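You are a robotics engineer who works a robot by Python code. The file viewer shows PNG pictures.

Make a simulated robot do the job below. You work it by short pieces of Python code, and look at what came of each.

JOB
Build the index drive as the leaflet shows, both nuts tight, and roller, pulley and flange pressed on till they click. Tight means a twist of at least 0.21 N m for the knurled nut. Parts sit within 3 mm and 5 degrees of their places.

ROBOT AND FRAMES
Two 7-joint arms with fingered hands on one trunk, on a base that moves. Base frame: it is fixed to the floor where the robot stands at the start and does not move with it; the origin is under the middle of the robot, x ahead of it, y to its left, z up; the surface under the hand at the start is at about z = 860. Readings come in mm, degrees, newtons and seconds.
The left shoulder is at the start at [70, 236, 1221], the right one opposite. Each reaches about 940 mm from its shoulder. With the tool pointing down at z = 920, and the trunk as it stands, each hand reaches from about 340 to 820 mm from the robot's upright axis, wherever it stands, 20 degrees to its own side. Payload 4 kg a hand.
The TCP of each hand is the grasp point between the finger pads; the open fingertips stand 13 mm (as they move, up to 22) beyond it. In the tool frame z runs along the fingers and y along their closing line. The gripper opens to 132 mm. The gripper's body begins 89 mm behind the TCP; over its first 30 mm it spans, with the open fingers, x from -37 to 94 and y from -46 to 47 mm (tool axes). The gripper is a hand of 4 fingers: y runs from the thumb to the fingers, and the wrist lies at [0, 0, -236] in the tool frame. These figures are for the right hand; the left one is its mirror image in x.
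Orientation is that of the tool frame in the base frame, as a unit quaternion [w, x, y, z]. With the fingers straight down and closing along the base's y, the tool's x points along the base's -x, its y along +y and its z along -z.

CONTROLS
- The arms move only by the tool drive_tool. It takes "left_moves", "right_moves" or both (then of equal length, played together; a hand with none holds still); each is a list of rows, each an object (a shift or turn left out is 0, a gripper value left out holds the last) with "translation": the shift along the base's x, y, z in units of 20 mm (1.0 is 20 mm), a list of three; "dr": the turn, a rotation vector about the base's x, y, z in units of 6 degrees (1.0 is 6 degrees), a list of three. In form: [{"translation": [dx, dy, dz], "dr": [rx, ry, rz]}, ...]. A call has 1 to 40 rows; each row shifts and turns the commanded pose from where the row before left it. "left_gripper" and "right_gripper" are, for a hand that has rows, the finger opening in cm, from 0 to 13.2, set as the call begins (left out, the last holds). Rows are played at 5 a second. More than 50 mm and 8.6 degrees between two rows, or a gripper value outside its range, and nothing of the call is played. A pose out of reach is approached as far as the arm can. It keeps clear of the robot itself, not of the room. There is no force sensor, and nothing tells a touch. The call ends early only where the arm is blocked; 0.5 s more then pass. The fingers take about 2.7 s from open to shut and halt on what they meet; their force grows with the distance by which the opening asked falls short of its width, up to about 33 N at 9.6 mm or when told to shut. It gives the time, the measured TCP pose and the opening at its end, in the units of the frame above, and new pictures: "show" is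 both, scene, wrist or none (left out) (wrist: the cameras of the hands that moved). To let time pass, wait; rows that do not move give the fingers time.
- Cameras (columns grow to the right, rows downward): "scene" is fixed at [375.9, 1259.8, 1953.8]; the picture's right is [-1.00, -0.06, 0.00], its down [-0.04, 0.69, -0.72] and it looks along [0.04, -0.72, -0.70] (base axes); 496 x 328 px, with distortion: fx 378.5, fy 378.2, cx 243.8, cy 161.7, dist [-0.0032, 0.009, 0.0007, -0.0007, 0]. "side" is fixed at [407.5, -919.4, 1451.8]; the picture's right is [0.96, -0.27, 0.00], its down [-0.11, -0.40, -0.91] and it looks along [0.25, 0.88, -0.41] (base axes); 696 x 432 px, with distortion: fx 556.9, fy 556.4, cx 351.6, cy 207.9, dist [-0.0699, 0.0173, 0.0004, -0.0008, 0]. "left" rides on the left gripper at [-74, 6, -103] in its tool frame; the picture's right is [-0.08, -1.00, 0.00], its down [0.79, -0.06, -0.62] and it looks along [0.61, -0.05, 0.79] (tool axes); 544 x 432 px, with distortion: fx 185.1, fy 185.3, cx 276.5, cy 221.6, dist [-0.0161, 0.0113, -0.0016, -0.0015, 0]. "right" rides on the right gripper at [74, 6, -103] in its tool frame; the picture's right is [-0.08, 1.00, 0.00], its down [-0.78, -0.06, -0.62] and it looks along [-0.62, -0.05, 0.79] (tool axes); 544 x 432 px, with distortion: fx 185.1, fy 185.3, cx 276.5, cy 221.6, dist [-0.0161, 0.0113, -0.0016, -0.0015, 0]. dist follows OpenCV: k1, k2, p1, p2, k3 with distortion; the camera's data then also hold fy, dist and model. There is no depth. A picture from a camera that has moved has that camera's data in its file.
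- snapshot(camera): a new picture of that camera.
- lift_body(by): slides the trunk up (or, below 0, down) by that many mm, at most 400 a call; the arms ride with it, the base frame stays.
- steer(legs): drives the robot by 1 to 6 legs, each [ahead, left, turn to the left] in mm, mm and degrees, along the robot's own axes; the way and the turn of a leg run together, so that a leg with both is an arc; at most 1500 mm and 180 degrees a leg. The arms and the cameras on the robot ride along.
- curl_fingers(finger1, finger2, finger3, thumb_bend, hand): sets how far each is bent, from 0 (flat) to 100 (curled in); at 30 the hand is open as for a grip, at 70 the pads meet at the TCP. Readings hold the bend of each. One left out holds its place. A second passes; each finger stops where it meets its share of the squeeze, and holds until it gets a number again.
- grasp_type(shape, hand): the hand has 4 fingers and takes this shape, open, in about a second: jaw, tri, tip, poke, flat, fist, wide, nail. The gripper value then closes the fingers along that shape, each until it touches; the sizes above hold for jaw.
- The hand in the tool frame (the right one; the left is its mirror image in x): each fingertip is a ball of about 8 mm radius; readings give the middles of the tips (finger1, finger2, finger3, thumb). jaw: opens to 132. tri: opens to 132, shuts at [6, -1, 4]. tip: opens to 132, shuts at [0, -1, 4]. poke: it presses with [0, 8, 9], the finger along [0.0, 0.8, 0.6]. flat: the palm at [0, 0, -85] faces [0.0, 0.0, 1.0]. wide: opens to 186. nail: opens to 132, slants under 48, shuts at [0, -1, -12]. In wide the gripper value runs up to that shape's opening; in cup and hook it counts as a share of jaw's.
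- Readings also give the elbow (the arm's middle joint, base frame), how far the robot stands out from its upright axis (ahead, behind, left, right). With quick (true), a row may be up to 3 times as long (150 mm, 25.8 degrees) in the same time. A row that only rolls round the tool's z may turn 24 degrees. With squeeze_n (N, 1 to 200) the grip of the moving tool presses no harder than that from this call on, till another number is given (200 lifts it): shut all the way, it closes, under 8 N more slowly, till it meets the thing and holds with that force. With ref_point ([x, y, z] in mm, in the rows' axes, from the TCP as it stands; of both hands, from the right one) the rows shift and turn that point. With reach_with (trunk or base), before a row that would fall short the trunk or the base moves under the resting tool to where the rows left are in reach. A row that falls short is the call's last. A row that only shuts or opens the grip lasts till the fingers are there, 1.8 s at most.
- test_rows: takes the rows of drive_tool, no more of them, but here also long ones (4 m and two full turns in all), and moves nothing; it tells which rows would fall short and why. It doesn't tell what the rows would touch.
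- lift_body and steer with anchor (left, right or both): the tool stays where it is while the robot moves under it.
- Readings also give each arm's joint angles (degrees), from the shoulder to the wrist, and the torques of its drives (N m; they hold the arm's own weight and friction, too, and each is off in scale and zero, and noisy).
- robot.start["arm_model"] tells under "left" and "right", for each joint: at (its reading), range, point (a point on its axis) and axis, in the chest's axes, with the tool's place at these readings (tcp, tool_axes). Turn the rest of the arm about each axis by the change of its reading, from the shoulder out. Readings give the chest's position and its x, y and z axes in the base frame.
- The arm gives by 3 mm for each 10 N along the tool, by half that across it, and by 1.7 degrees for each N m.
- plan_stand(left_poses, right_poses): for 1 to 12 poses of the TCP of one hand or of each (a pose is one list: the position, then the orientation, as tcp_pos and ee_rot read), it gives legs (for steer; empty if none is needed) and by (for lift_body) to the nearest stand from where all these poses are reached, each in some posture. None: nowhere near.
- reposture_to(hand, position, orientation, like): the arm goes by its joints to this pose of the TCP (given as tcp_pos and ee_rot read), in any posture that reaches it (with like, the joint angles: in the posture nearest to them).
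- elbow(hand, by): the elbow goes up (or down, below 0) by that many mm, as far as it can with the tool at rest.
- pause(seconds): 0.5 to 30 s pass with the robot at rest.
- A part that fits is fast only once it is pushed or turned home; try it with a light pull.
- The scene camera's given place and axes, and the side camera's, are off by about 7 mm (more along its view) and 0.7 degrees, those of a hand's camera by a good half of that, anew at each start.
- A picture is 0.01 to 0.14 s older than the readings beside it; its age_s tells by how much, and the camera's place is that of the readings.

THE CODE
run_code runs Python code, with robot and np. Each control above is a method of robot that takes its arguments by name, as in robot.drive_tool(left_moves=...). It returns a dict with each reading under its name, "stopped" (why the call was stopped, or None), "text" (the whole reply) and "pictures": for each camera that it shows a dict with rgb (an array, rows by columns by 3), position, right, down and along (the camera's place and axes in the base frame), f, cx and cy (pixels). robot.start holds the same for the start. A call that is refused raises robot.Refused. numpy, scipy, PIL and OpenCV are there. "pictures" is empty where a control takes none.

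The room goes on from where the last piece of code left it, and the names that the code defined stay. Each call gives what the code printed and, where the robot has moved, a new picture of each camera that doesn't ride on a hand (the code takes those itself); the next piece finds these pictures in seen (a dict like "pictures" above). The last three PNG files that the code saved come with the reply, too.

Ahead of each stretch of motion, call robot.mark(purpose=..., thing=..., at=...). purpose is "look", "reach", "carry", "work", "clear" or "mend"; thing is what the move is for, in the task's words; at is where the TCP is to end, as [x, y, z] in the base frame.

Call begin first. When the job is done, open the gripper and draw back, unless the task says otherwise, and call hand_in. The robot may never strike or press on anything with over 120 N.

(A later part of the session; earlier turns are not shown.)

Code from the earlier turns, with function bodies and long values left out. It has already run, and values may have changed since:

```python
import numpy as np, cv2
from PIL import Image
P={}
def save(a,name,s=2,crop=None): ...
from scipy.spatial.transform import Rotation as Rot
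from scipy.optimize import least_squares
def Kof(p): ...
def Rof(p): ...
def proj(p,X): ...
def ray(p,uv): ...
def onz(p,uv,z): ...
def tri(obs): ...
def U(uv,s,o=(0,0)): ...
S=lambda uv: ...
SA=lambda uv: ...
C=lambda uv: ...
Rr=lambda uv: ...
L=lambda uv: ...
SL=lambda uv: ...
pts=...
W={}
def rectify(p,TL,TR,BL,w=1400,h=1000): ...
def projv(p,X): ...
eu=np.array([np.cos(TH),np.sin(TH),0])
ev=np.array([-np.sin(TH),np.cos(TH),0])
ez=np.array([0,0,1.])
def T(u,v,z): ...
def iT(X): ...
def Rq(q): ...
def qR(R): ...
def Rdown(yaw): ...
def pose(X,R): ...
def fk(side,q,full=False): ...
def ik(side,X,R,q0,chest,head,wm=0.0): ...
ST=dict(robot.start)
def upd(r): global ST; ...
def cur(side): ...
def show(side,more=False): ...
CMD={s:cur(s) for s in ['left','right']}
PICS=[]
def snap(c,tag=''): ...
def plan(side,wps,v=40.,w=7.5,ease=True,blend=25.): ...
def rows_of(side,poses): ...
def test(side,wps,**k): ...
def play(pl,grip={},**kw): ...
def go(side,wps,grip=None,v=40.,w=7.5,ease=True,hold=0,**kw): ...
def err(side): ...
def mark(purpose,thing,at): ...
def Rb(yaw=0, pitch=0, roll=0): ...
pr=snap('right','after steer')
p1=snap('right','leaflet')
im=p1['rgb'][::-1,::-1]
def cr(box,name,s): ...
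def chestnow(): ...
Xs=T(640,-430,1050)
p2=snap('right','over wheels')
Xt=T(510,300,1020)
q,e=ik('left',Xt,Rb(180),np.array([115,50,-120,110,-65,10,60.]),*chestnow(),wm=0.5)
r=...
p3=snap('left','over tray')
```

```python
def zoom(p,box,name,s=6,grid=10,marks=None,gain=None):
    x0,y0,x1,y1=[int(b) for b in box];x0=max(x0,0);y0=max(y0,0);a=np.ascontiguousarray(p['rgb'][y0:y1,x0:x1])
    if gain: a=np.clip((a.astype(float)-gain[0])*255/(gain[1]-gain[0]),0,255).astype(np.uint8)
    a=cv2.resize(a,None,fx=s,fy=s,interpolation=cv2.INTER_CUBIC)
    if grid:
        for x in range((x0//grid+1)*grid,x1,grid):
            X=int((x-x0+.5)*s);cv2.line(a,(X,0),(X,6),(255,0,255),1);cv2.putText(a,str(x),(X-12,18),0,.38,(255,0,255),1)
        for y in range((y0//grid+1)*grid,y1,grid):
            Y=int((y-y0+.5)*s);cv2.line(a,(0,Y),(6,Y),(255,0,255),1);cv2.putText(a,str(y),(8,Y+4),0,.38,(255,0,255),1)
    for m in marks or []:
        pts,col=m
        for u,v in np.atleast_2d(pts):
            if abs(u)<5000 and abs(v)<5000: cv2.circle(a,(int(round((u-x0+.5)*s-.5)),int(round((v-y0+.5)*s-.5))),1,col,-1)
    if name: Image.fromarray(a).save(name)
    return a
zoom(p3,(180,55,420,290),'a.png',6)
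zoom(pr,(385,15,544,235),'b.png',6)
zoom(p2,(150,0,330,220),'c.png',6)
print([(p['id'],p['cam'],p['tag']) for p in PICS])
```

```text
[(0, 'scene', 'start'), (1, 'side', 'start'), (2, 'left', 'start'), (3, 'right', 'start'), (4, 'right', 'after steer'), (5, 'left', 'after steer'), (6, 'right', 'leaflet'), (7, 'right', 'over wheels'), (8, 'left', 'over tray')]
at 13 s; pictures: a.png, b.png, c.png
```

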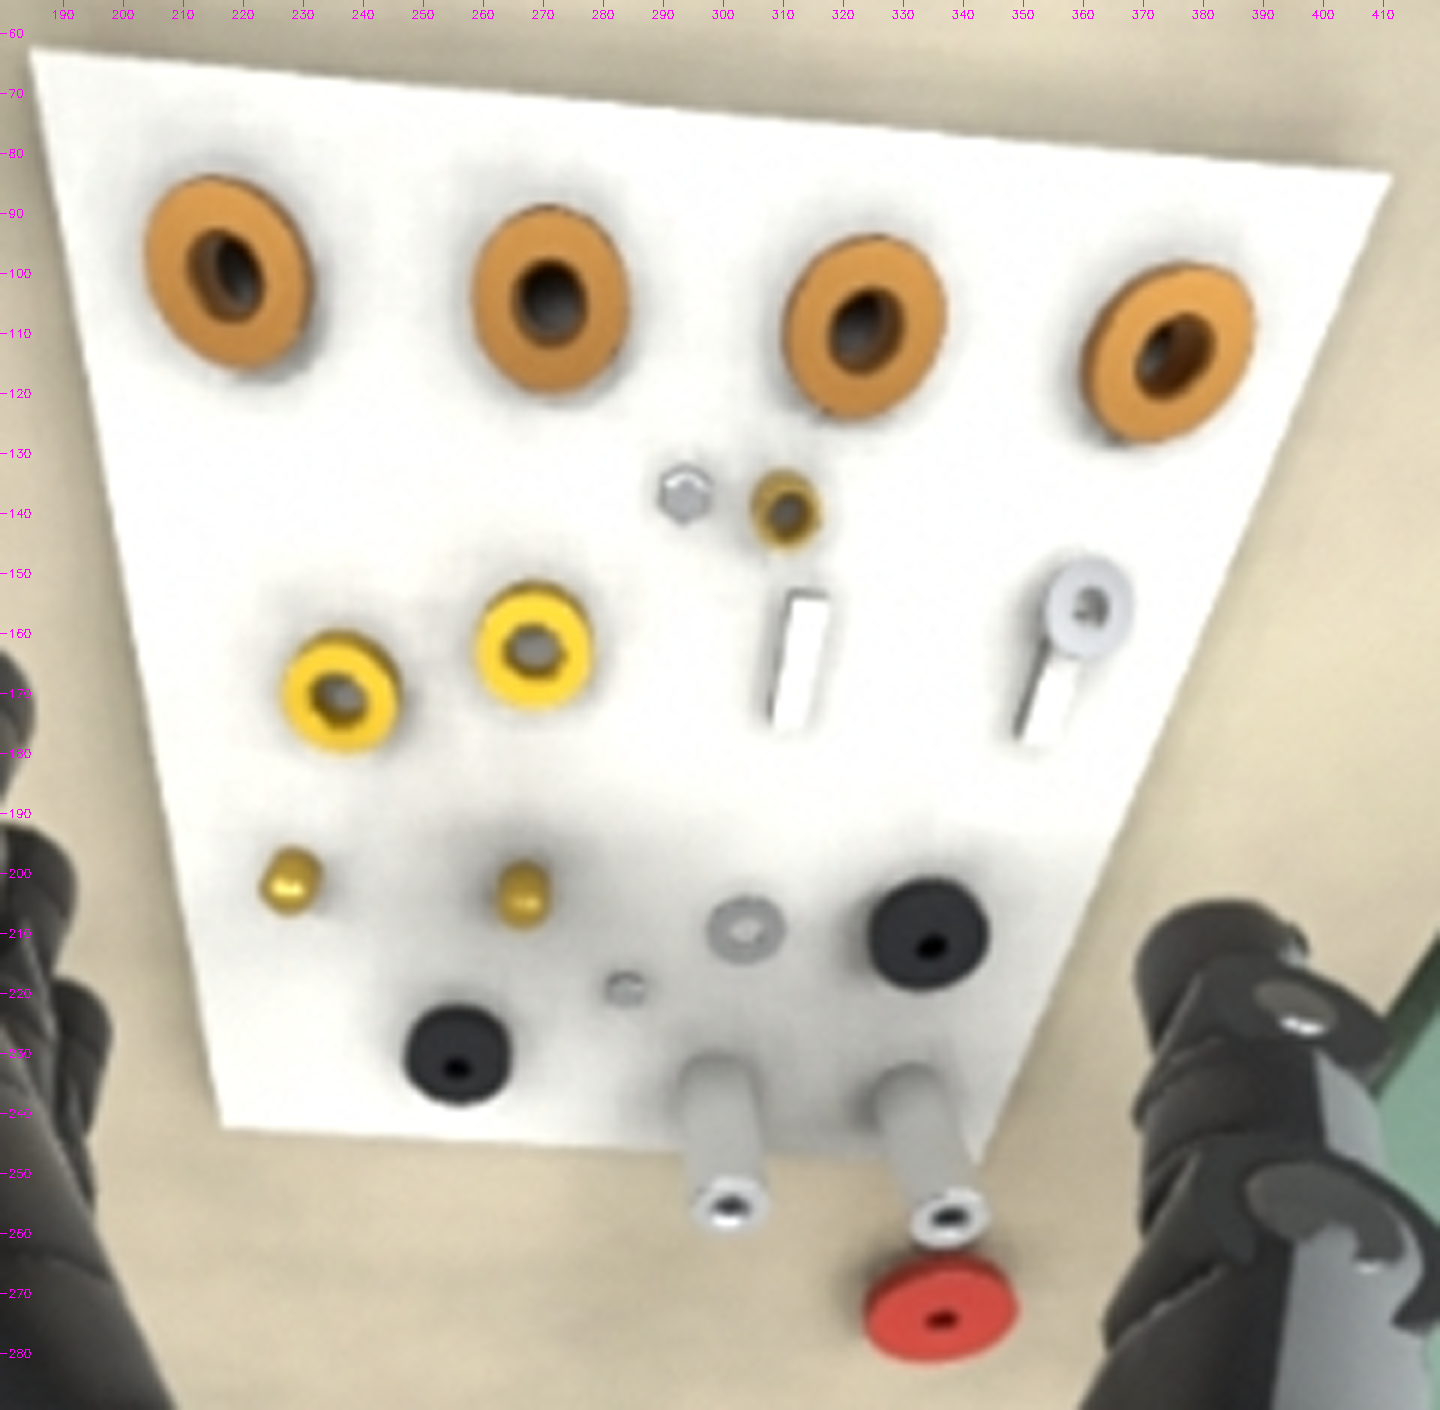

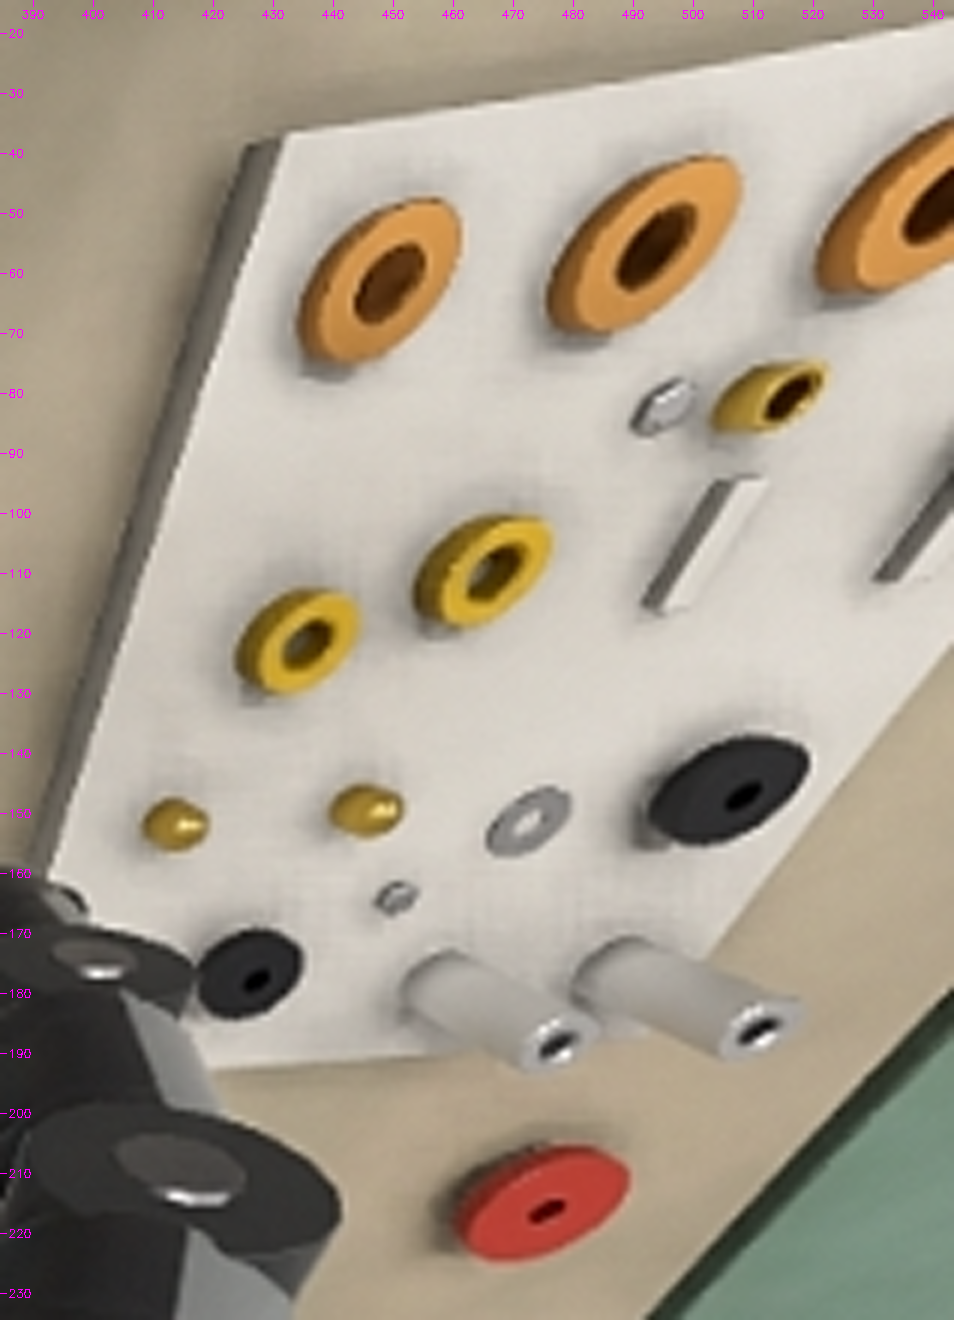

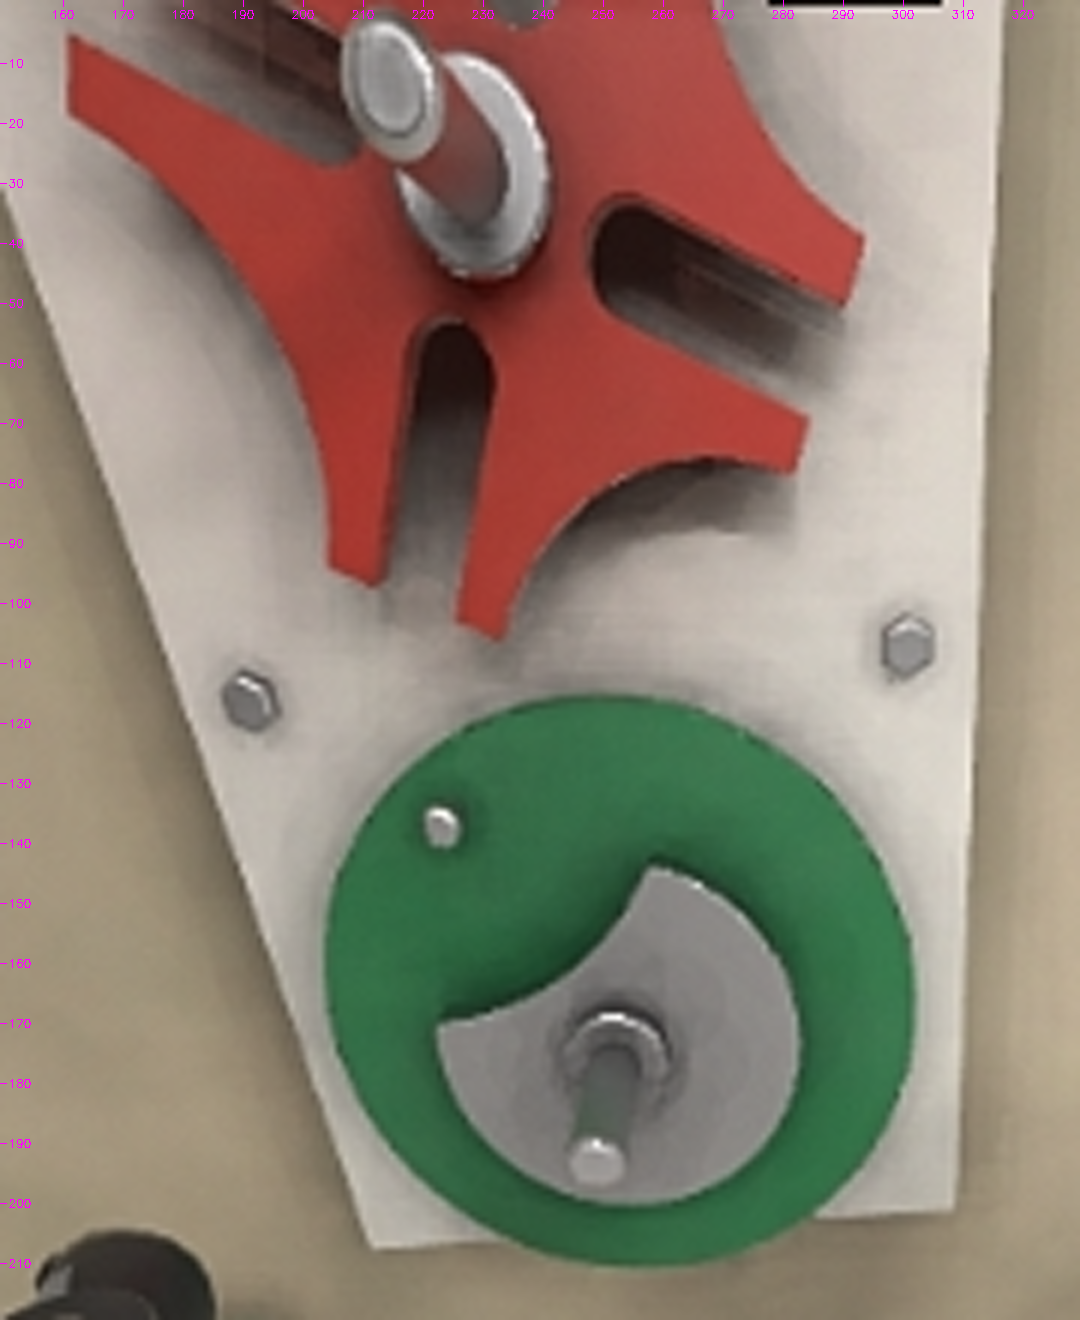

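```python
CAL={c:np.zeros(6) for c in ['scene','side','left','right']}
def cp(p,cal=None,own=None):
    c=CAL[p['cam']] if cal is None else cal
    if own is None: own=p.get('own',np.zeros(6))
    if 'R0' not in p: p['R0']=Rof(p)
    R=p['R0'];pos=p['position']+R.T@(c[:3])+own[:3]
    R2=Rot.from_rotvec(np.radians(c[3:6]+own[3:6])).as_matrix().T@R
    q=dict(p);q.update(position=pos,right=R2[0],down=R2[1],along=R2[2],R0=R2);return q
def Rof(p):
    if 'R0' in p: return p['R0']
    M=np.array([p['right'],p['down'],p['along']]); u,s,vt=np.linalg.svd(M); return u@vt
OB=[] # (pic id, name, uv, sigma)
for k,o in pts.items():
    for p,uv in o:
        pid={'scene':0,'side':1,'left':2,'right':3}[[c for c in P if P[c]['rgb'] is p['rgb']][0]]
        OB.append((pid,k,uv,1.0))
def add(pid,d,s=2,o=(0,0),sig=0.7):
    for k,uv in d.items(): OB.append((pid,k,U(uv,s,o),sig))
add(8,{'bush1':(226,276),'bush2':(550,303),'bush3':(867,331),'bush4':(1175,356),'yel1':(340,700),'yel2':(535,651),'knurl':(931,945),'knurl2':(457,1068),'washA':(745,930),'sp1':(731,1206),'sp2':(950,1217),'flange':(942,1320),'trayNR':(30,47),'trayNL':(1393,175),'trayFR':(222,1127),'tscrew1':(686,498)},6,(180,55),.4)
add(4,{'bush1':(390,284),'bush2':(657,246),'yel1':(308,644),'yel2':(495,571),'knurl':(743,796),'knurl2':(256,980),'washA':(528,821),'sp1':(557,1046),'sp2':(758,1031),'flange':(547,1211),'trayNR':(286,133),'tscrew1':(671,404)},6,(385,15),.4)
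add(4,{'holeL':(563,261),'holeR':(471,268),'screwFL':(706,159),'screwFR':(313,193),'screwBL':(683,325),'screwBR':(373,345),'bridgeR':(414,419),'bridgeL':(659,405),'bridgeBigR':(500,414),'bridgeBigL':(571,410),'studL1':(701,274),'studR1':(325,302),'drivertop':(148,457),'pulley':(170,496),'wscrew1':(220,353),'wscrew2':(89,361),'pin':(127,388)})
add(7,{'drivertop':(597,1163),'startop':(389,80),'wscrew1':(906,650),'wscrew2':(248,702),'pin':(442,828)},6,(150,0),.4)
add(7,{'screwBR':(857,203),'bridgeBigR':(959,333),'pulley':(385,472),'bridgeR':(825,344)})
add(8,{'holeL':(47,298),'screwFL':(180,195),'studL1':(108,361),'bridgeBigL':(185,479),'bridgeBigR':(84,474)})
add(5,{'bush1':(773,148),'bush2':(706,141),'bush3':(638,133),'bush4':(568,126),'yel2':(738,25),'trayNR':(789,193),'trayNL':(529,168),'screwFL':(935,149),'tscrew1':(682,86)})
add(2,{'bush2':(586,247),'bush3':(530,267),'yel2':(569,170),'washA':(471,85),'trayNR':(680,250),'trayNL':(464,318),'tscrew1':(548,222)})
add(0,{'bush2':(734,610),'bush3':(760,664),'yel2':(664,628),'knurl2':(524,647),'washA':(599,715),'flange':(430,882),'trayNR':(728,534),'trayNL':(835,752),'trayFR':(455,603),'bridgeBigL':(395,427),'sp1':(534,697),'sp2':(555,759)},4,(90,70))
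add(1,{'bush2':(256,364),'bush3':(205,319),'yel2':(401,322),'knurl2':(668,263),'washA':(506,262),'trayNR':(272,479),'trayNL':(73,294),'trayFR':(840,323),'sp1':(610,131),'sp2':(552,97)},6,(130,140))
add(1,{'bridgeBigL':(519,163),'wscrew2':(1026,657),'pin':(998,549)},4,(190,180))
def BA(OB,verbose=True):
    names=sorted({o[1] for o in OB if sum(x[1]==o[1] for x in OB)>1});OB=[o for o in OB if o[1] in names]
    pids=sorted({o[0] for o in OB});cams=list(CAL)
    X0=np.array([tri([(cp(PICS[o[0]]),o[2]) for o in OB if o[1]==n])[0] for n in names])
    idx={i:([names.index(o[1]) for o in OB if o[0]==i],np.array([o[2] for o in OB if o[0]==i]),np.array([o[3] for o in OB if o[0]==i])) for i in pids}
    def un(x): return dict(zip(cams,x[:24].reshape(4,6))),dict(zip(pids,x[24:24+6*len(pids)].reshape(-1,6))),x[24+6*len(pids):].reshape(-1,3)
    def f(x):
        cal,own,X=un(x);r=[]
        for i in pids:
            p=cp(PICS[i],cal[PICS[i]['cam']],own[i]);j,uv,s=idx[i];r.append(((projv(p,X[j])-uv)/s[:,None]).ravel())
        for i in pids: r.append(own[i]/np.array([.3]*3+[.08]*3)*(1 if PICS[i]['cam'] in('left','right') else 100))
        for c in cams: r.append(cal[c]/(np.array([3]*3+[.4]*3) if c in('left','right') else np.array([7,7,12,.7,.7,.7])))
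        return np.concatenate(r)
    s=least_squares(f,np.r_[np.concatenate([CAL[c] for c in cams]),np.zeros(6*len(pids)),X0.ravel()],loss='soft_l1',f_scale=1.5)
    cal,own,X=un(s.x);cov=np.linalg.inv(s.jac.T@s.jac);sd=np.sqrt(np.diag(cov))
    for k,c in enumerate(cams): CAL[c]=cal[c];print(c,cal[c],sd[6*k:6*k+6])
    for i in pids:
        PICS[i]['own']=own[i];j,uv,sg=idx[i];e=np.linalg.norm(projv(cp(PICS[i]),X[j])-uv,axis=1)
        print(i,own[i],'rms',np.sqrt((e**2).mean()).round(2),[(names[a],round(b,1)) for a,b in zip(j,e) if b>1.3])
    for n,x in zip(names,X):
        W[n]=x
        if verbose: print(n,iT(x))
BA(OB)
```

```text
scene [-0.71 -0.63  5.22  0.56  0.01  0.03] [5.39 5.26 4.9  0.21 0.21 0.23]
side [ 2.21  4.56  0.69 -0.3   0.23  0.05] [3.66 4.72 4.52 0.21 0.16 0.19]
left [-4.21 -0.39 -3.03 -0.03 -0.12 -0.16] [0.92 1.74 1.94 0.21 0.14 0.14]
right [ 4.2  -1.57 -0.07 -0.06  0.23  0.15] [1.64 1.92 2.04 0.19 0.14 0.13]
0 [ 0. -0. -0.  0.  0.  0.] rms 0.31 []
1 [ 0. -0. -0. -0.  0.  0.] rms 0.35 []
2 [-0.08  0.07  0.02 -0.04 -0.04 -0.01] rms 0.54 []
3 [-0.03  0.13  0.04 -0.    0.07 -0.01] rms 0.65 []
4 [ 0.04 -0.01 -0.01 -0.   -0.03  0.03] rms 0.22 []
5 [ 0.08 -0.05  0.05  0.03  0.03  0.04] rms 0.47 []
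7 [ 0.02 -0.07 -0.03  0.   -0.02 -0.01] rms 0.16 []
8 [-0.03 -0.06 -0.05  0.01  0.   -0.03] rms 0.2 []
bridgeBigL [693.92 -31.05 878.73]
bridgeBigR [ 693.67 -115.82  878.54]
bridgeL [694.03  72.2  879.3 ]
bridgeR [ 693.2 -218.4  880.2]
bush1 [459.19 225.55 881.53]
bush2 [458.96 285.48 881.38]
bush3 [458.92 345.47 881.83]
bush4 [458.43 405.29 882.02]
drivertop [ 669.79 -462.56  957.02]
flange [768.72 448.4  873.66]
holeL [534.04 -31.6  876.42]
holeR [ 533.71 -116.71  877.1 ]
knurl [593.34 392.86 887.23]
knurl2 [645.   269.46 887.34]
leafBL [768.31 103.84 861.85]
leafBR [ 744.82 -309.36  859.88]
leafTL [ 918.85   98.84 1121.51]
leafTR [ 891.99 -319.31 1121.22]
pin [ 618.12 -492.81  903.15]
pulley [ 802.62 -609.08  874.32]
screwBL [600.78  85.91 878.88]
screwBR [ 600.03 -233.37  879.77]
screwFL [467.96  85.29 879.39]
screwFR [ 468.   -233.27  880.36]
sp1 [656.8  346.18 923.99]
sp2 [656.63 406.1  923.96]
startop [ 524.62 -463.16  957.4 ]
studL0 [533.92  70.7  877.08]
studL1 [534.29  70.35 951.6 ]
studR0 [ 534.29 -219.09  877.05]
studR1 [ 534.58 -219.11  950.34]
trayFR [688.89 194.07 872.67]
trayNL [428.5  437.89 872.15]
trayNR [429.22 193.26 872.04]
tscrew1 [491.53 315.6  876.1 ]
washA [601.12 346.5  873.45]
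wscrew1 [ 595.27 -393.4   883.2 ]
wscrew2 [ 594.93 -533.    883.33]
yel1 [539.18 241.94 883.42]
yel2 [524.46 285.67 883.41]
at 13 s; pictures: none, as the robot has not moved
```

```python
from scipy.ndimage import map_coordinates,gaussian_filter1d
def samp(p,uv):
    im=p.get('f32')
    if im is None:
        im=p['rgb'].astype(np.float32)
        p['f32']=im
    return np.stack([map_coordinates(im[...,k],[uv[...,1],uv[...,0]],order=3,mode='nearest') for k in range(3)],-1)
def circ(Cc,r,ang,N=None):
    if N is None: a,b=eu,ev
    else:
        N=np.array(N)/np.linalg.norm(N);a=eu-N*(eu@N);a/=np.linalg.norm(a);b=np.cross(N,a)
    ang=np.radians(ang);return np.array(Cc)+r*(np.cos(ang)[:,None]*a+np.sin(ang)[:,None]*b)
def edges(p,Cc,r,ang,w=2.5,key=None,N=None,thr=6):
    """subpixel edge points near projected circle; key: rgb weights whose outward gradient must be positive"""
    uv=projv(p,circ(Cc,r,ang,N));t=projv(p,circ(Cc,r,ang+1,N))-uv;t/=np.linalg.norm(t,axis=1)[:,None];n=np.c_[t[:,1],-t[:,0]]
    o=projv(p,circ(Cc,r*1.05,ang,N))-uv;n*=np.sign((n*o).sum(1))[:,None]
    s=np.arange(-w,w+.01,.1);pr=samp(p,uv[:,None]+s[None,:,None]*n[:,None])
    g=gaussian_filter1d(pr,4,axis=1,order=1,mode='nearest')*10
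    g=np.linalg.norm(g,axis=2) if key is None else g@np.array(key,float)
    k=g.argmax(1);ok=(k>1)&(k<len(s)-2)&(g.max(1)>thr)&(uv[:,0]>2)&(uv[:,1]>2)&(uv[:,0]<p['rgb'].shape[1]-3)&(uv[:,1]<p['rgb'].shape[0]-3)
    return (uv+s[k][:,None]*n)[ok]
def cres(p,E,Cc,r,N=None):
    d=np.atleast_2d(ray(p,E));N_=ez if N is None else np.array(N)/np.linalg.norm(N)
    t=((Cc-p['position'])@N_)/(d@N_);X=p['position']+d*t[:,None];v=X-Cc;rr=np.linalg.norm(v,axis=1);Y=Cc+v/rr[:,None]*r
    a=projv(p,Y);tt=projv(p,Y+0.01*np.cross(N_,v/rr[:,None]))-a;tt/=np.linalg.norm(tt,axis=1)[:,None]
    e=E-a;return np.abs(e[:,0]*tt[:,1]-e[:,1]*tt[:,0])*np.sign(rr-r)
ALL=np.arange(0,360,6.)
def fitc(ps,Cc,r,ang=ALL,fixz=True,fixr=False,key=None,w=2.5,N=None,it=3,thr=6,pr_=True):
    if isinstance(ps,dict): ps=[ps]
    angs=ang if isinstance(ang,list) else [ang]*len(ps)
    ps=[cp(p) for p in ps];Cc=np.array(Cc,float)
    for i in range(it):
        Es=[edges(p,Cc,r,a,w if i==0 else min(w,1.6),key,N,thr) for p,a in zip(ps,angs)]
        def un(x): return Cc+np.array([x[0],x[1],0 if fixz else x[2]]),r+(0 if fixr else x[3])
        def f(x):
            c,rr=un(x);return np.concatenate([cres(p,E,c,rr,N) for p,E in zip(ps,Es) if len(E)]+[x*1e-3])
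        s=least_squares(f,np.zeros(4),loss='cauchy',f_scale=.25);Cc,r=un(s.x)
    if pr_: print('  circle',iT(Cc),'r %.2f'%r,'n',[len(E) for E in Es],'med %.2f'%np.median(np.abs(s.fun[:-4])))
    fitc.E=Es
    return Cc,r
def ov(p,items,name,pad=14,s=8,gain=None):
    q=cp(p);ms=[];cols=[(255,0,0),(0,255,0),(0,128,255),(255,0,255),(0,255,255),(255,255,0)]
    for i,it in enumerate(items):
        ms.append((projv(q,circ(it[0],it[1],np.arange(0,360,8.),it[2] if len(it)>2 else None)),cols[i%6]))
    a=np.vstack([m[0] for m in ms]);lo=np.maximum(a.min(0)-pad,0);hi=a.max(0)+pad
    s=int(min(s,max(2,1400/max(hi-lo))))
    return zoom(p,(*lo,*hi),name,s,marks=ms,gain=gain)
for b in ['bush1','bush2','bush3','bush4']:
    print(b);ps=[PICS[i] for i in [8,5,2]]
    fitc(ps,W[b],6.5,fixz=False,key=(1,1,0));fitc(p3,W[b],14,key=(-1,0,1.5))
for b in ['yel1','yel2']:
    print(b);fitc([PICS[i] for i in [8,2,4]],W[b],6.5,fixz=False,key=(1,1,-1));fitc(p3,W[b],12,ang=np.arange(-80,80,5.),key=(0,0,1))
for b in ['holeL','holeR']:
    print(b);fitc([PICS[i] for i in [3,4]],W[b],9,fixz=False,key=(0,.5,1))
print('washer');fitc([PICS[i] for i in [8,2,4]],W['washA'],9,fixz=False,key=(1,1,1))
print('knurl');fitc(p3,W['knurl'],15,ang=np.arange(-60,100,5.),key=(1,1,1))
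print('flange');fitc(p3,W['flange'],24,ang=np.arange(-60,100,5.),key=(0,1,1))
print('driver');fitc([p2,pr],T(670,-462.5,892),68,ang=np.arange(-90,90,3.),key=(1,0,0),fixz=False,w=5)
zoom(P['side'],(135,145,280,230),'a.png',10)
zoom(P['side'],(310,260,600,400),'b.png',5)
```

```text
bush1
  circle [458.94 225.77 882.44] r 7.02 n [60, 60, 60] med 0.21
  circle [459.05 225.99 881.53] r 15.15 n [60] med 0.20
bush2
  circle [458.73 285.79 882.36] r 6.81 n [60, 60, 60] med 0.10
  circle [458.99 285.42 881.38] r 14.91 n [60] med 0.10
bush3
  circle [458.64 345.53 882.44] r 6.90 n [60, 60, 60] med 0.10
  circle [458.76 344.64 881.83] r 15.18 n [60] med 0.14
bush4
  circle [458.54 405.51 881.59] r 7.02 n [60, 60, 60] med 0.10
  circle [458.51 404.19 882.02] r 15.25 n [60] med 0.22
yel1
  circle [539.19 241.7  883.18] r 6.40 n [60, 60, 60] med 0.10
  circle [538.13 241.96 883.42] r 14.14 n [32] med 0.09
yel2
  circle [524.72 285.66 883.18] r 6.39 n [60, 60, 60] med 0.19
  circle [523.69 285.79 883.41] r 13.82 n [32] med 0.15
holeL
  circle [534.87 -31.75 873.39] r 10.62 n [60, 60] med 0.10
holeR
  circle [ 534.98 -117.2   873.57] r 10.64 n [60, 60] med 0.11
washer
  circle [601.33 346.79 873.4 ] r 11.31 n [60, 60, 60] med 0.21
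knurl
  circle [593.01 392.6  887.23] r 15.31 n [32] med 0.01
flange
  circle [767.68 447.7  873.66] r 27.68 n [32] med 0.09
driver
  circle [ 669.35 -463.17  890.49] r 72.04 n [60, 59] med 0.10
at 13 s; pictures: a.png, b.png
```

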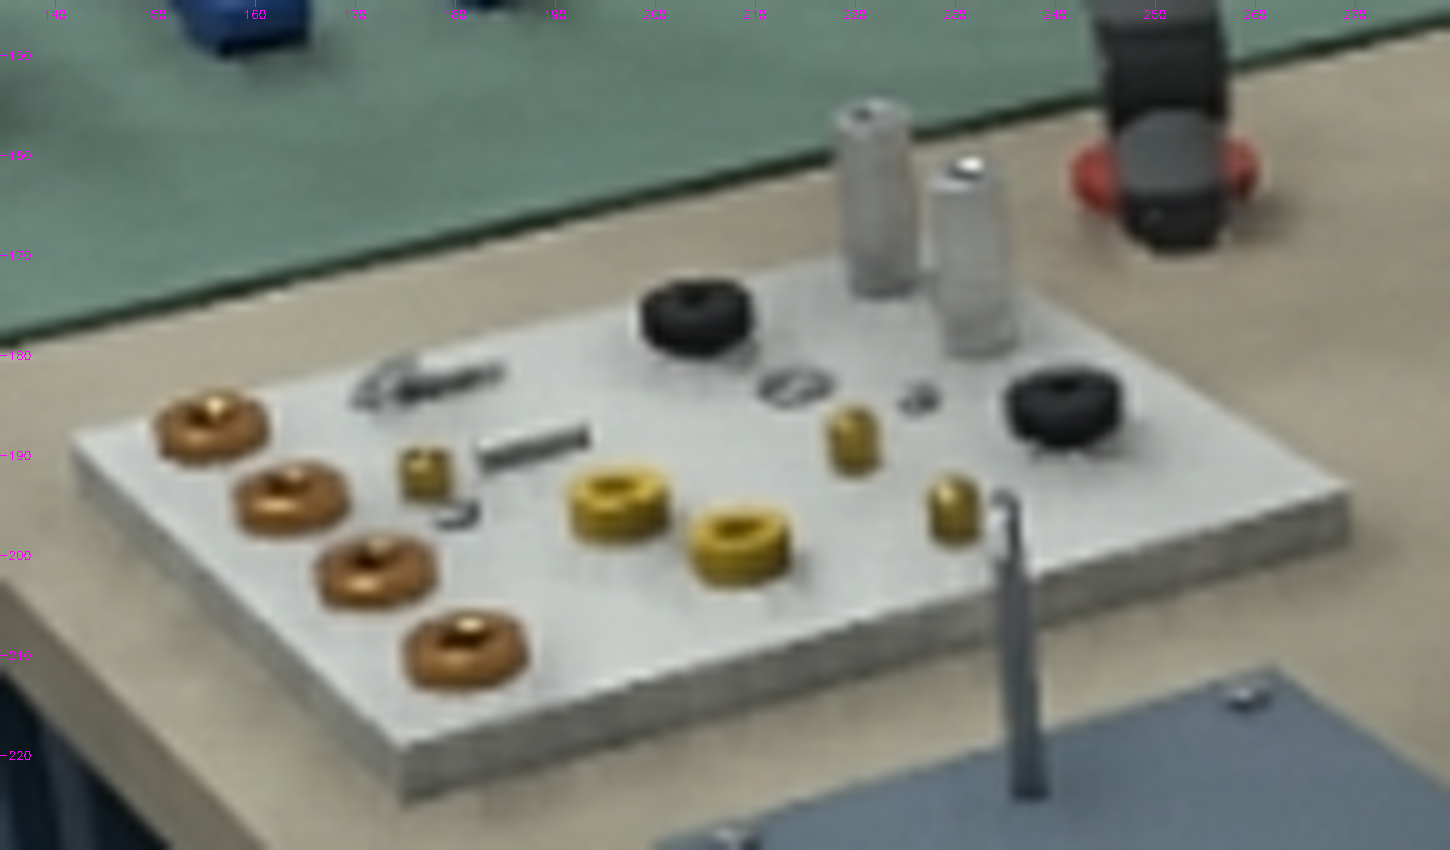

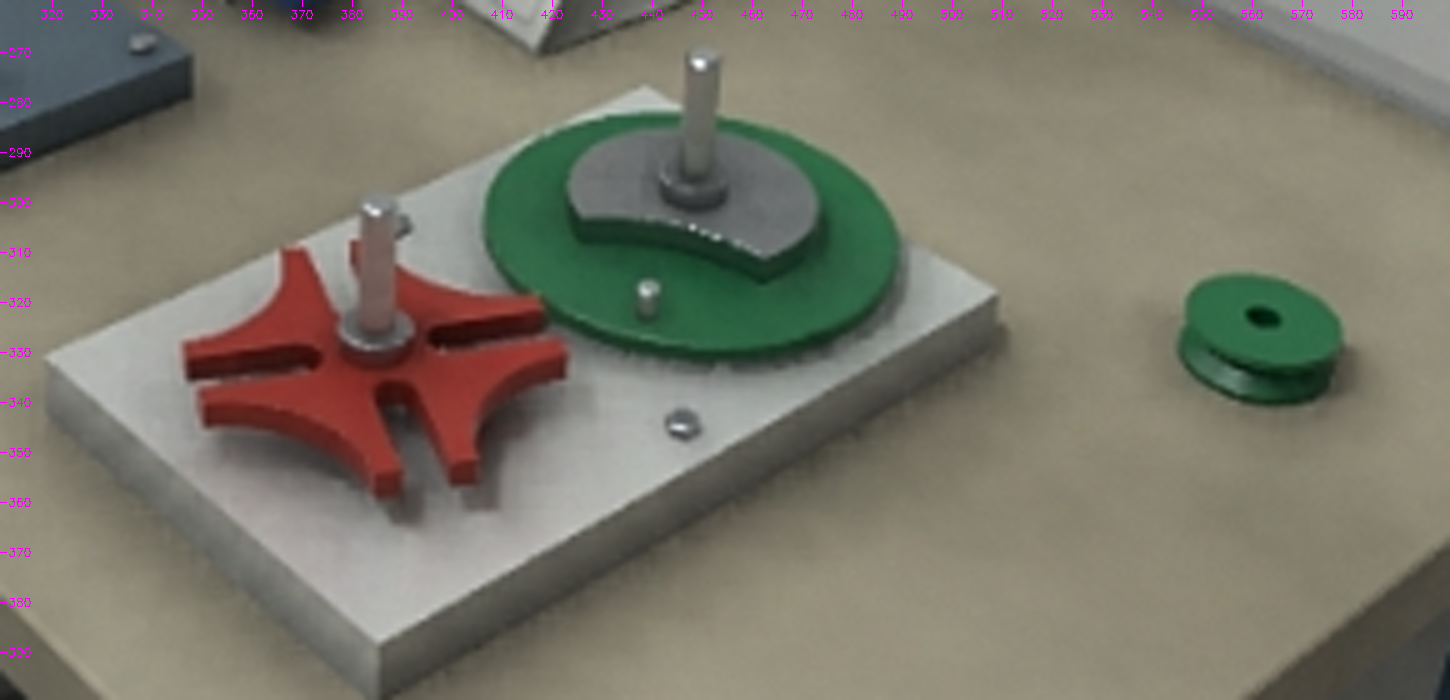

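```python
B={1:T(458.9,225.7,882),2:T(458.8,285.7,882),3:T(458.7,345.5,882),4:T(458.5,405.4,882)}
mark('reach','first bushing',B[1]+12*ez)
r=upd(robot.grasp_type(shape='nail',hand='left'));show('left',True)
go('left',[(B[1]+60*ez,Rb(180))],grip=44,v=30,hold=1)
show('left',True);print(err('left'))
p=snap('left','above b1');save(p,'l.png')
print(ST['chest position'])
```

```text
left uvz [ 510.65  299.95 1018.8 ] rot [179.8   0.   -0. ] w 131.7 q [142.9, 54.8, -139.4, 114.8, -75.8, 23.6, 49.8] t 14.4
  tips [[-23.0, 99.7, -9.2], [0.3, 73.7, 5.3], [23.0, 99.8, -10.0], [0.3, -76.4, 3.1]] bend [4.0, 30.0, 4.0, 24.0] tq [12.77, -7.95, 8.03, -2.87, 0.07, 0.03, 0.06]
left uvz [458.92 225.5  941.9 ] rot [179.8   0.   -0. ] w 51.7 q [130.2, 53.6, -133.3, 129.7, -68.5, 11.5, 69.1] t 16.3
  tips [[-23.5, 103.7, -13.3], [0.0, 29.7, -9.5], [22.7, 102.3, -12.0], [0.2, -34.9, -8.8]] bend [0.0, 60.0, 1.0, 95.0] tq [12.84, -6.01, 7.32, -1.53, 0.13, 0.09, 0.14]
(array([ 0.02, -0.2 , -0.1 ]), array([ 0. ,  0. , -0.2]))
[67.9, -34.3, 1221.2]
at 16 s; pictures: scene, side, l.png
```

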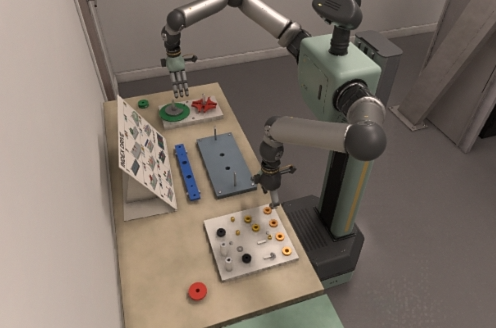

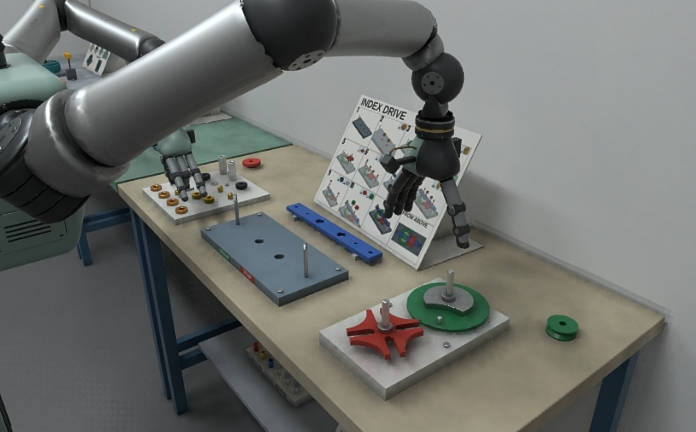

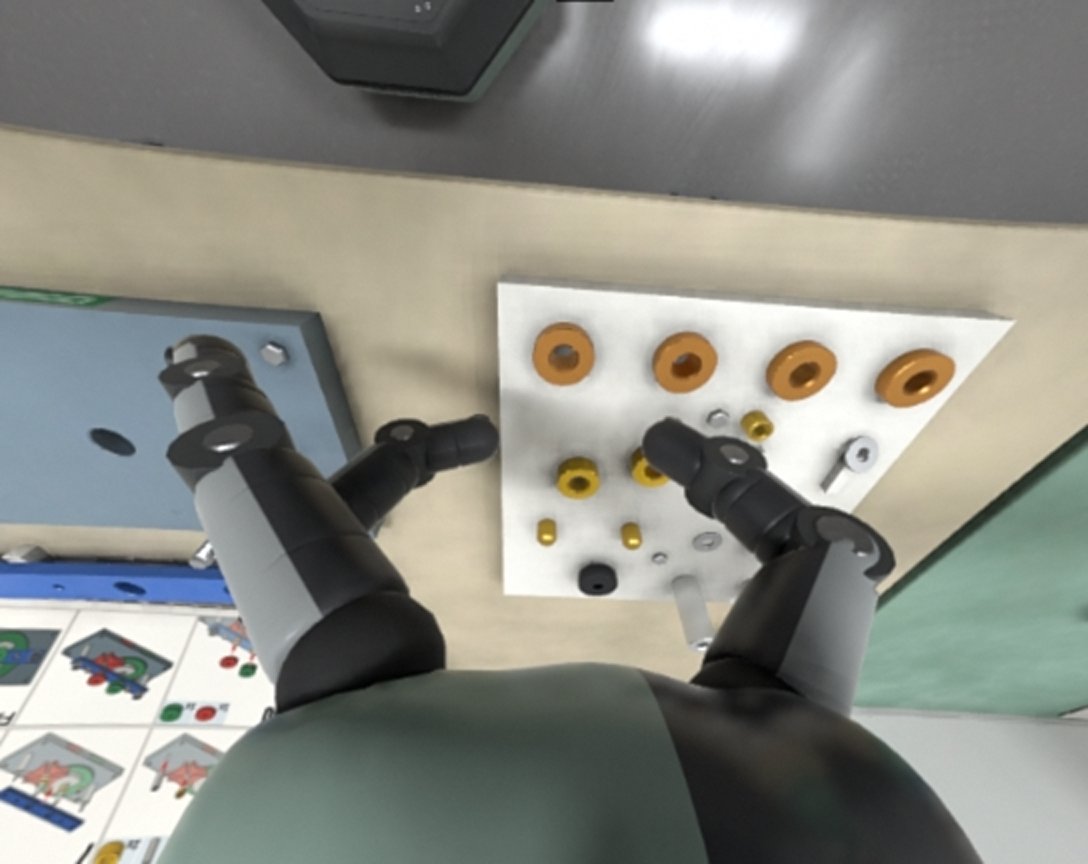

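```python
def tipsW(p): return p['tcp']+p['R'].apply(p['tips'])
def sph(p,Cc,r):
    d=Cc-cp(p)['position'];return (Cc,r,d)
tw=tipsW(p)
ov(p,[sph(p,tw[1],8),sph(p,tw[3],8),(B[1],15),(B[1],6.9)],'a.png',pad=30)
ov(p3,[sph(p3,t,8) for t in tipsW(p3)],'b.png',pad=20)
zoom(seen['side'],(130,110,250,225),'c.png',9)
for i in [1,2,3,4]: fitc(p,B[i],6.9,key=(1,1,0));fitc(p,B[i],15,ang=np.arange(-70,70,4.),key=(-1,0,1.5),fixr=True)
```

```text
circle [458.16 224.11 882.  ] r 7.25 n [60] med 0.12
  circle [457.62 223.95 882.  ] r 15.00 n [35] med 0.10
  circle [457.8  283.56 882.  ] r 7.08 n [60] med 0.19
  circle [457.46 283.1  882.  ] r 15.00 n [35] med 0.08
  circle [457.87 343.03 882.  ] r 7.13 n [60] med 0.11
  circle [457.33 342.28 882.  ] r 15.00 n [35] med 0.08
  circle [457.7  402.45 882.  ] r 7.05 n [60] med 0.10
  circle [457.24 401.47 882.  ] r 15.00 n [35] med 0.10
at 16 s; pictures: a.png, b.png, c.png
```

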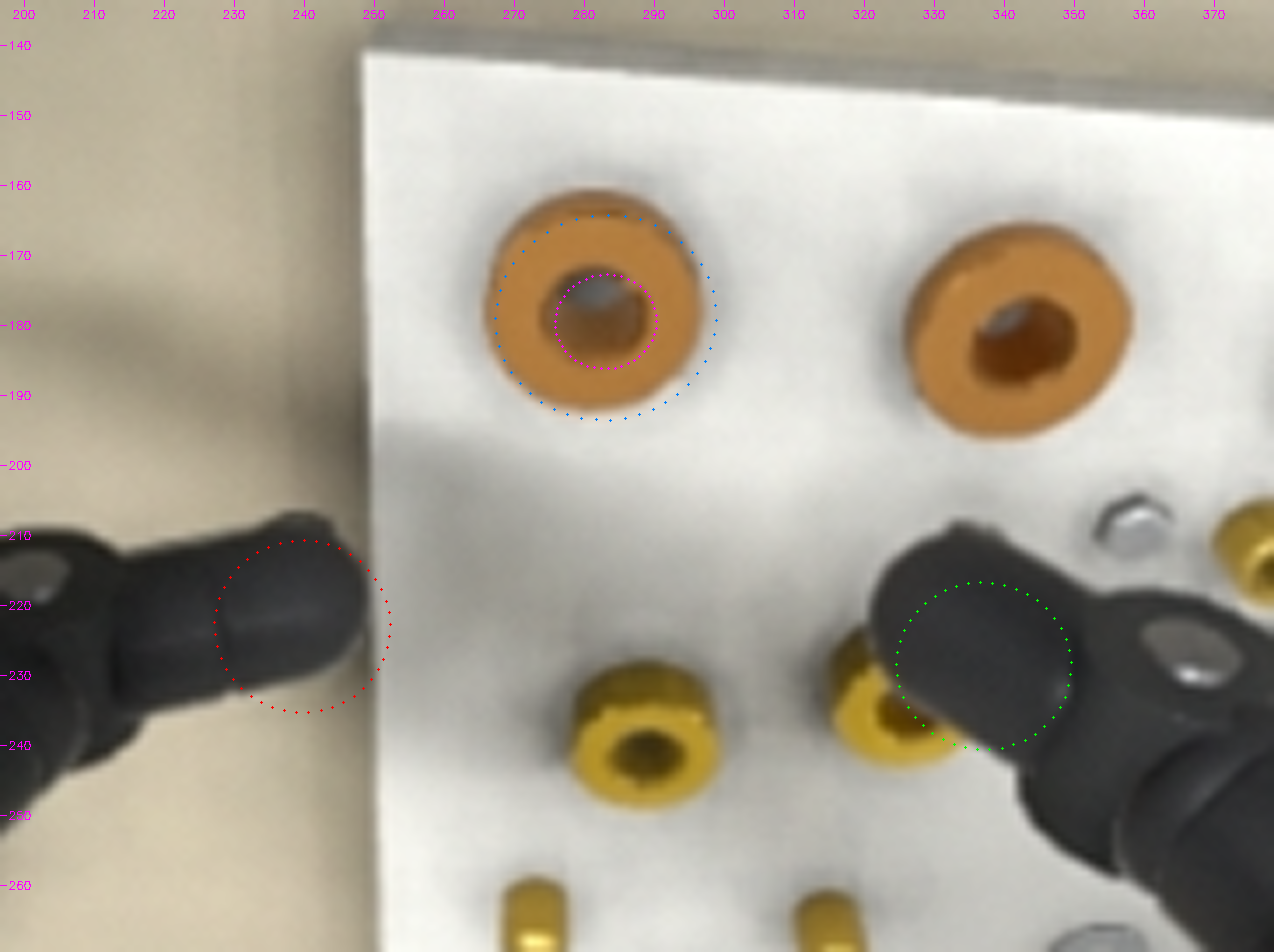

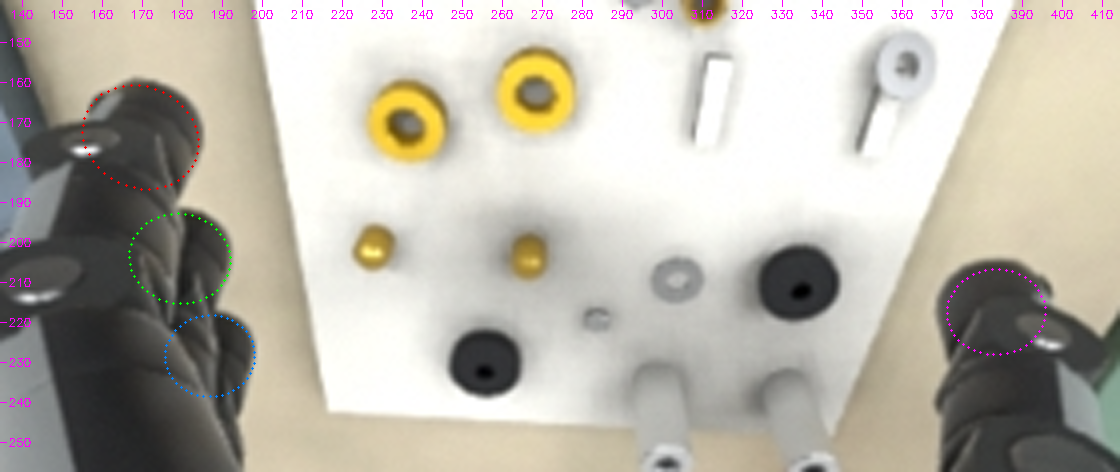

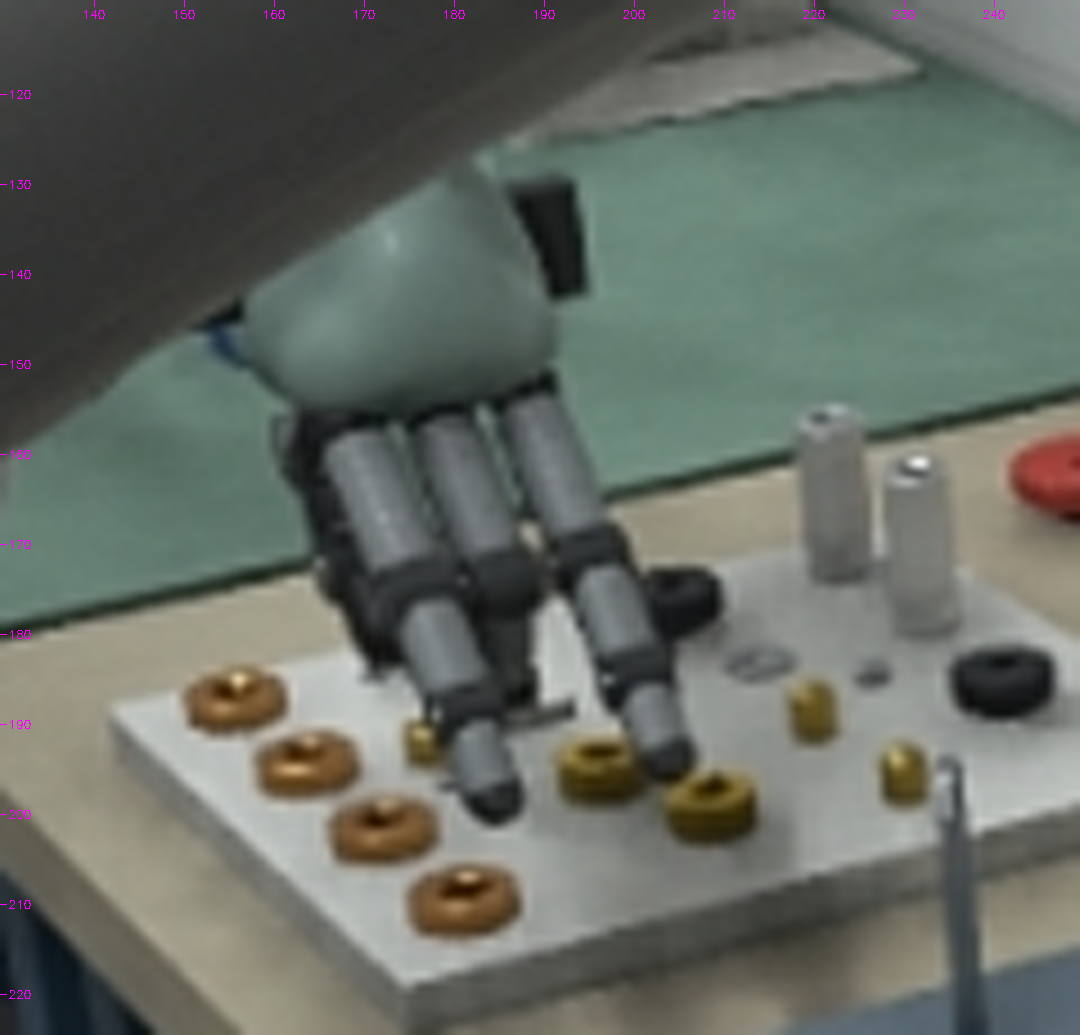

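```python
def rest(t=0.5): return upd(robot.pause(seconds=t))
rest();show('left',True);print(err('left'))
pold=p;p=snap('left','above b1 rest');print(p['position']-pold['position'],p['age_s'],pold['age_s'],p['right'],pold['right'],p['along'],pold['along'])
tw=tipsW(p)
ov(p,[sph(p,tw[1],8),sph(p,tw[3],8),(B[1],15),(B[1],6.9)],'a.png',pad=30)
for i in [1,2,3,4]: fitc(p,B[i],6.9,key=(1,1,0));fitc(p,B[i],15,ang=np.arange(-70,70,4.),key=(-1,0,1.5),fixr=True)
for q in PICS:
    if 'tcp' in q: print(q['id'],q['cam'],q['R'].inv().apply(q['position']-q['tcp']),q['R'].inv().apply(q['along'])*100,q['R'].inv().apply(q['right'])*100)
```

```text
left uvz [458.21 223.95 939.5 ] rot [179.8   0.   -0. ] w 41.5 q [130.2, 53.5, -133.3, 129.8, -68.5, 11.5, 69.1] t 16.9
  tips [[-23.1, 100.6, -10.2], [0.2, 28.7, -11.8], [23.0, 101.2, -11.8], [0.3, -32.3, -12.6]] bend [2.0, 61.0, 2.0, 42.0] tq [12.69, -4.84, 7.28, -2.11, 0.03, 0.01, 0.04]
(array([-0.69, -1.75, -2.5 ]), array([ 0. ,  0. , -0.2]))
[ 0.1 -0.4  0.1] 0.033 0.047 [-0.43  0.9  -0.  ] [-0.43  0.9  -0.  ] [ 0.56  0.26 -0.79] [ 0.56  0.26 -0.79]
  circle [458.19 224.4  882.  ] r 7.29 n [60] med 0.10
  circle [457.58 224.16 882.  ] r 15.00 n [35] med 0.10
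  circle [457.63 283.61 882.  ] r 6.84 n [60] med 0.25
  circle [457.41 283.38 882.  ] r 15.00 n [35] med 0.09
  circle [457.93 343.32 882.  ] r 7.06 n [60] med 0.14
  circle [457.33 342.5  882.  ] r 15.00 n [35] med 0.10
  circle [457.21 402.6  882.  ] r 6.64 n [60] med 0.25
  circle [457.18 401.8  882.  ] r 15.00 n [34] med 0.08
2 left [ -74.89    5.6  -102.95] [61.45 -4.87 78.74] [ -7.73 -99.7   -0.14]
3 right [  74.21    3.9  -103.65] [-61.54  -4.86  78.68] [-7.65 99.71  0.16]
4 right [  73.76    5.34 -102.84] [-61.45  -4.61  78.75] [-7.43 99.73  0.04]
5 left [ -74.21    4.68 -102.98] [61.47 -4.76 78.73] [ -7.71 -99.7   -0.01]
6 right [  75.03    6.04 -105.03] [-61.51  -4.68  78.7 ] [-7.78 99.7  -0.15]
7 right [  74.47    6.17 -103.34] [-61.73  -4.7   78.54] [-7.63 99.71 -0.03]
8 left [ -74.62    5.62 -104.2 ] [61.25 -4.77 78.9 ] [ -7.76 -99.7    0.01]
9 left [ -74.77    6.93 -101.6 ] [61.38 -4.6  78.81] [ -7.61 -99.71   0.11]
10 left [ -74.11    5.79 -104.1 ] [61.36 -4.55 78.83] [ -7.54 -99.72   0.11]
at 17 s; pictures: scene, side, a.png
```

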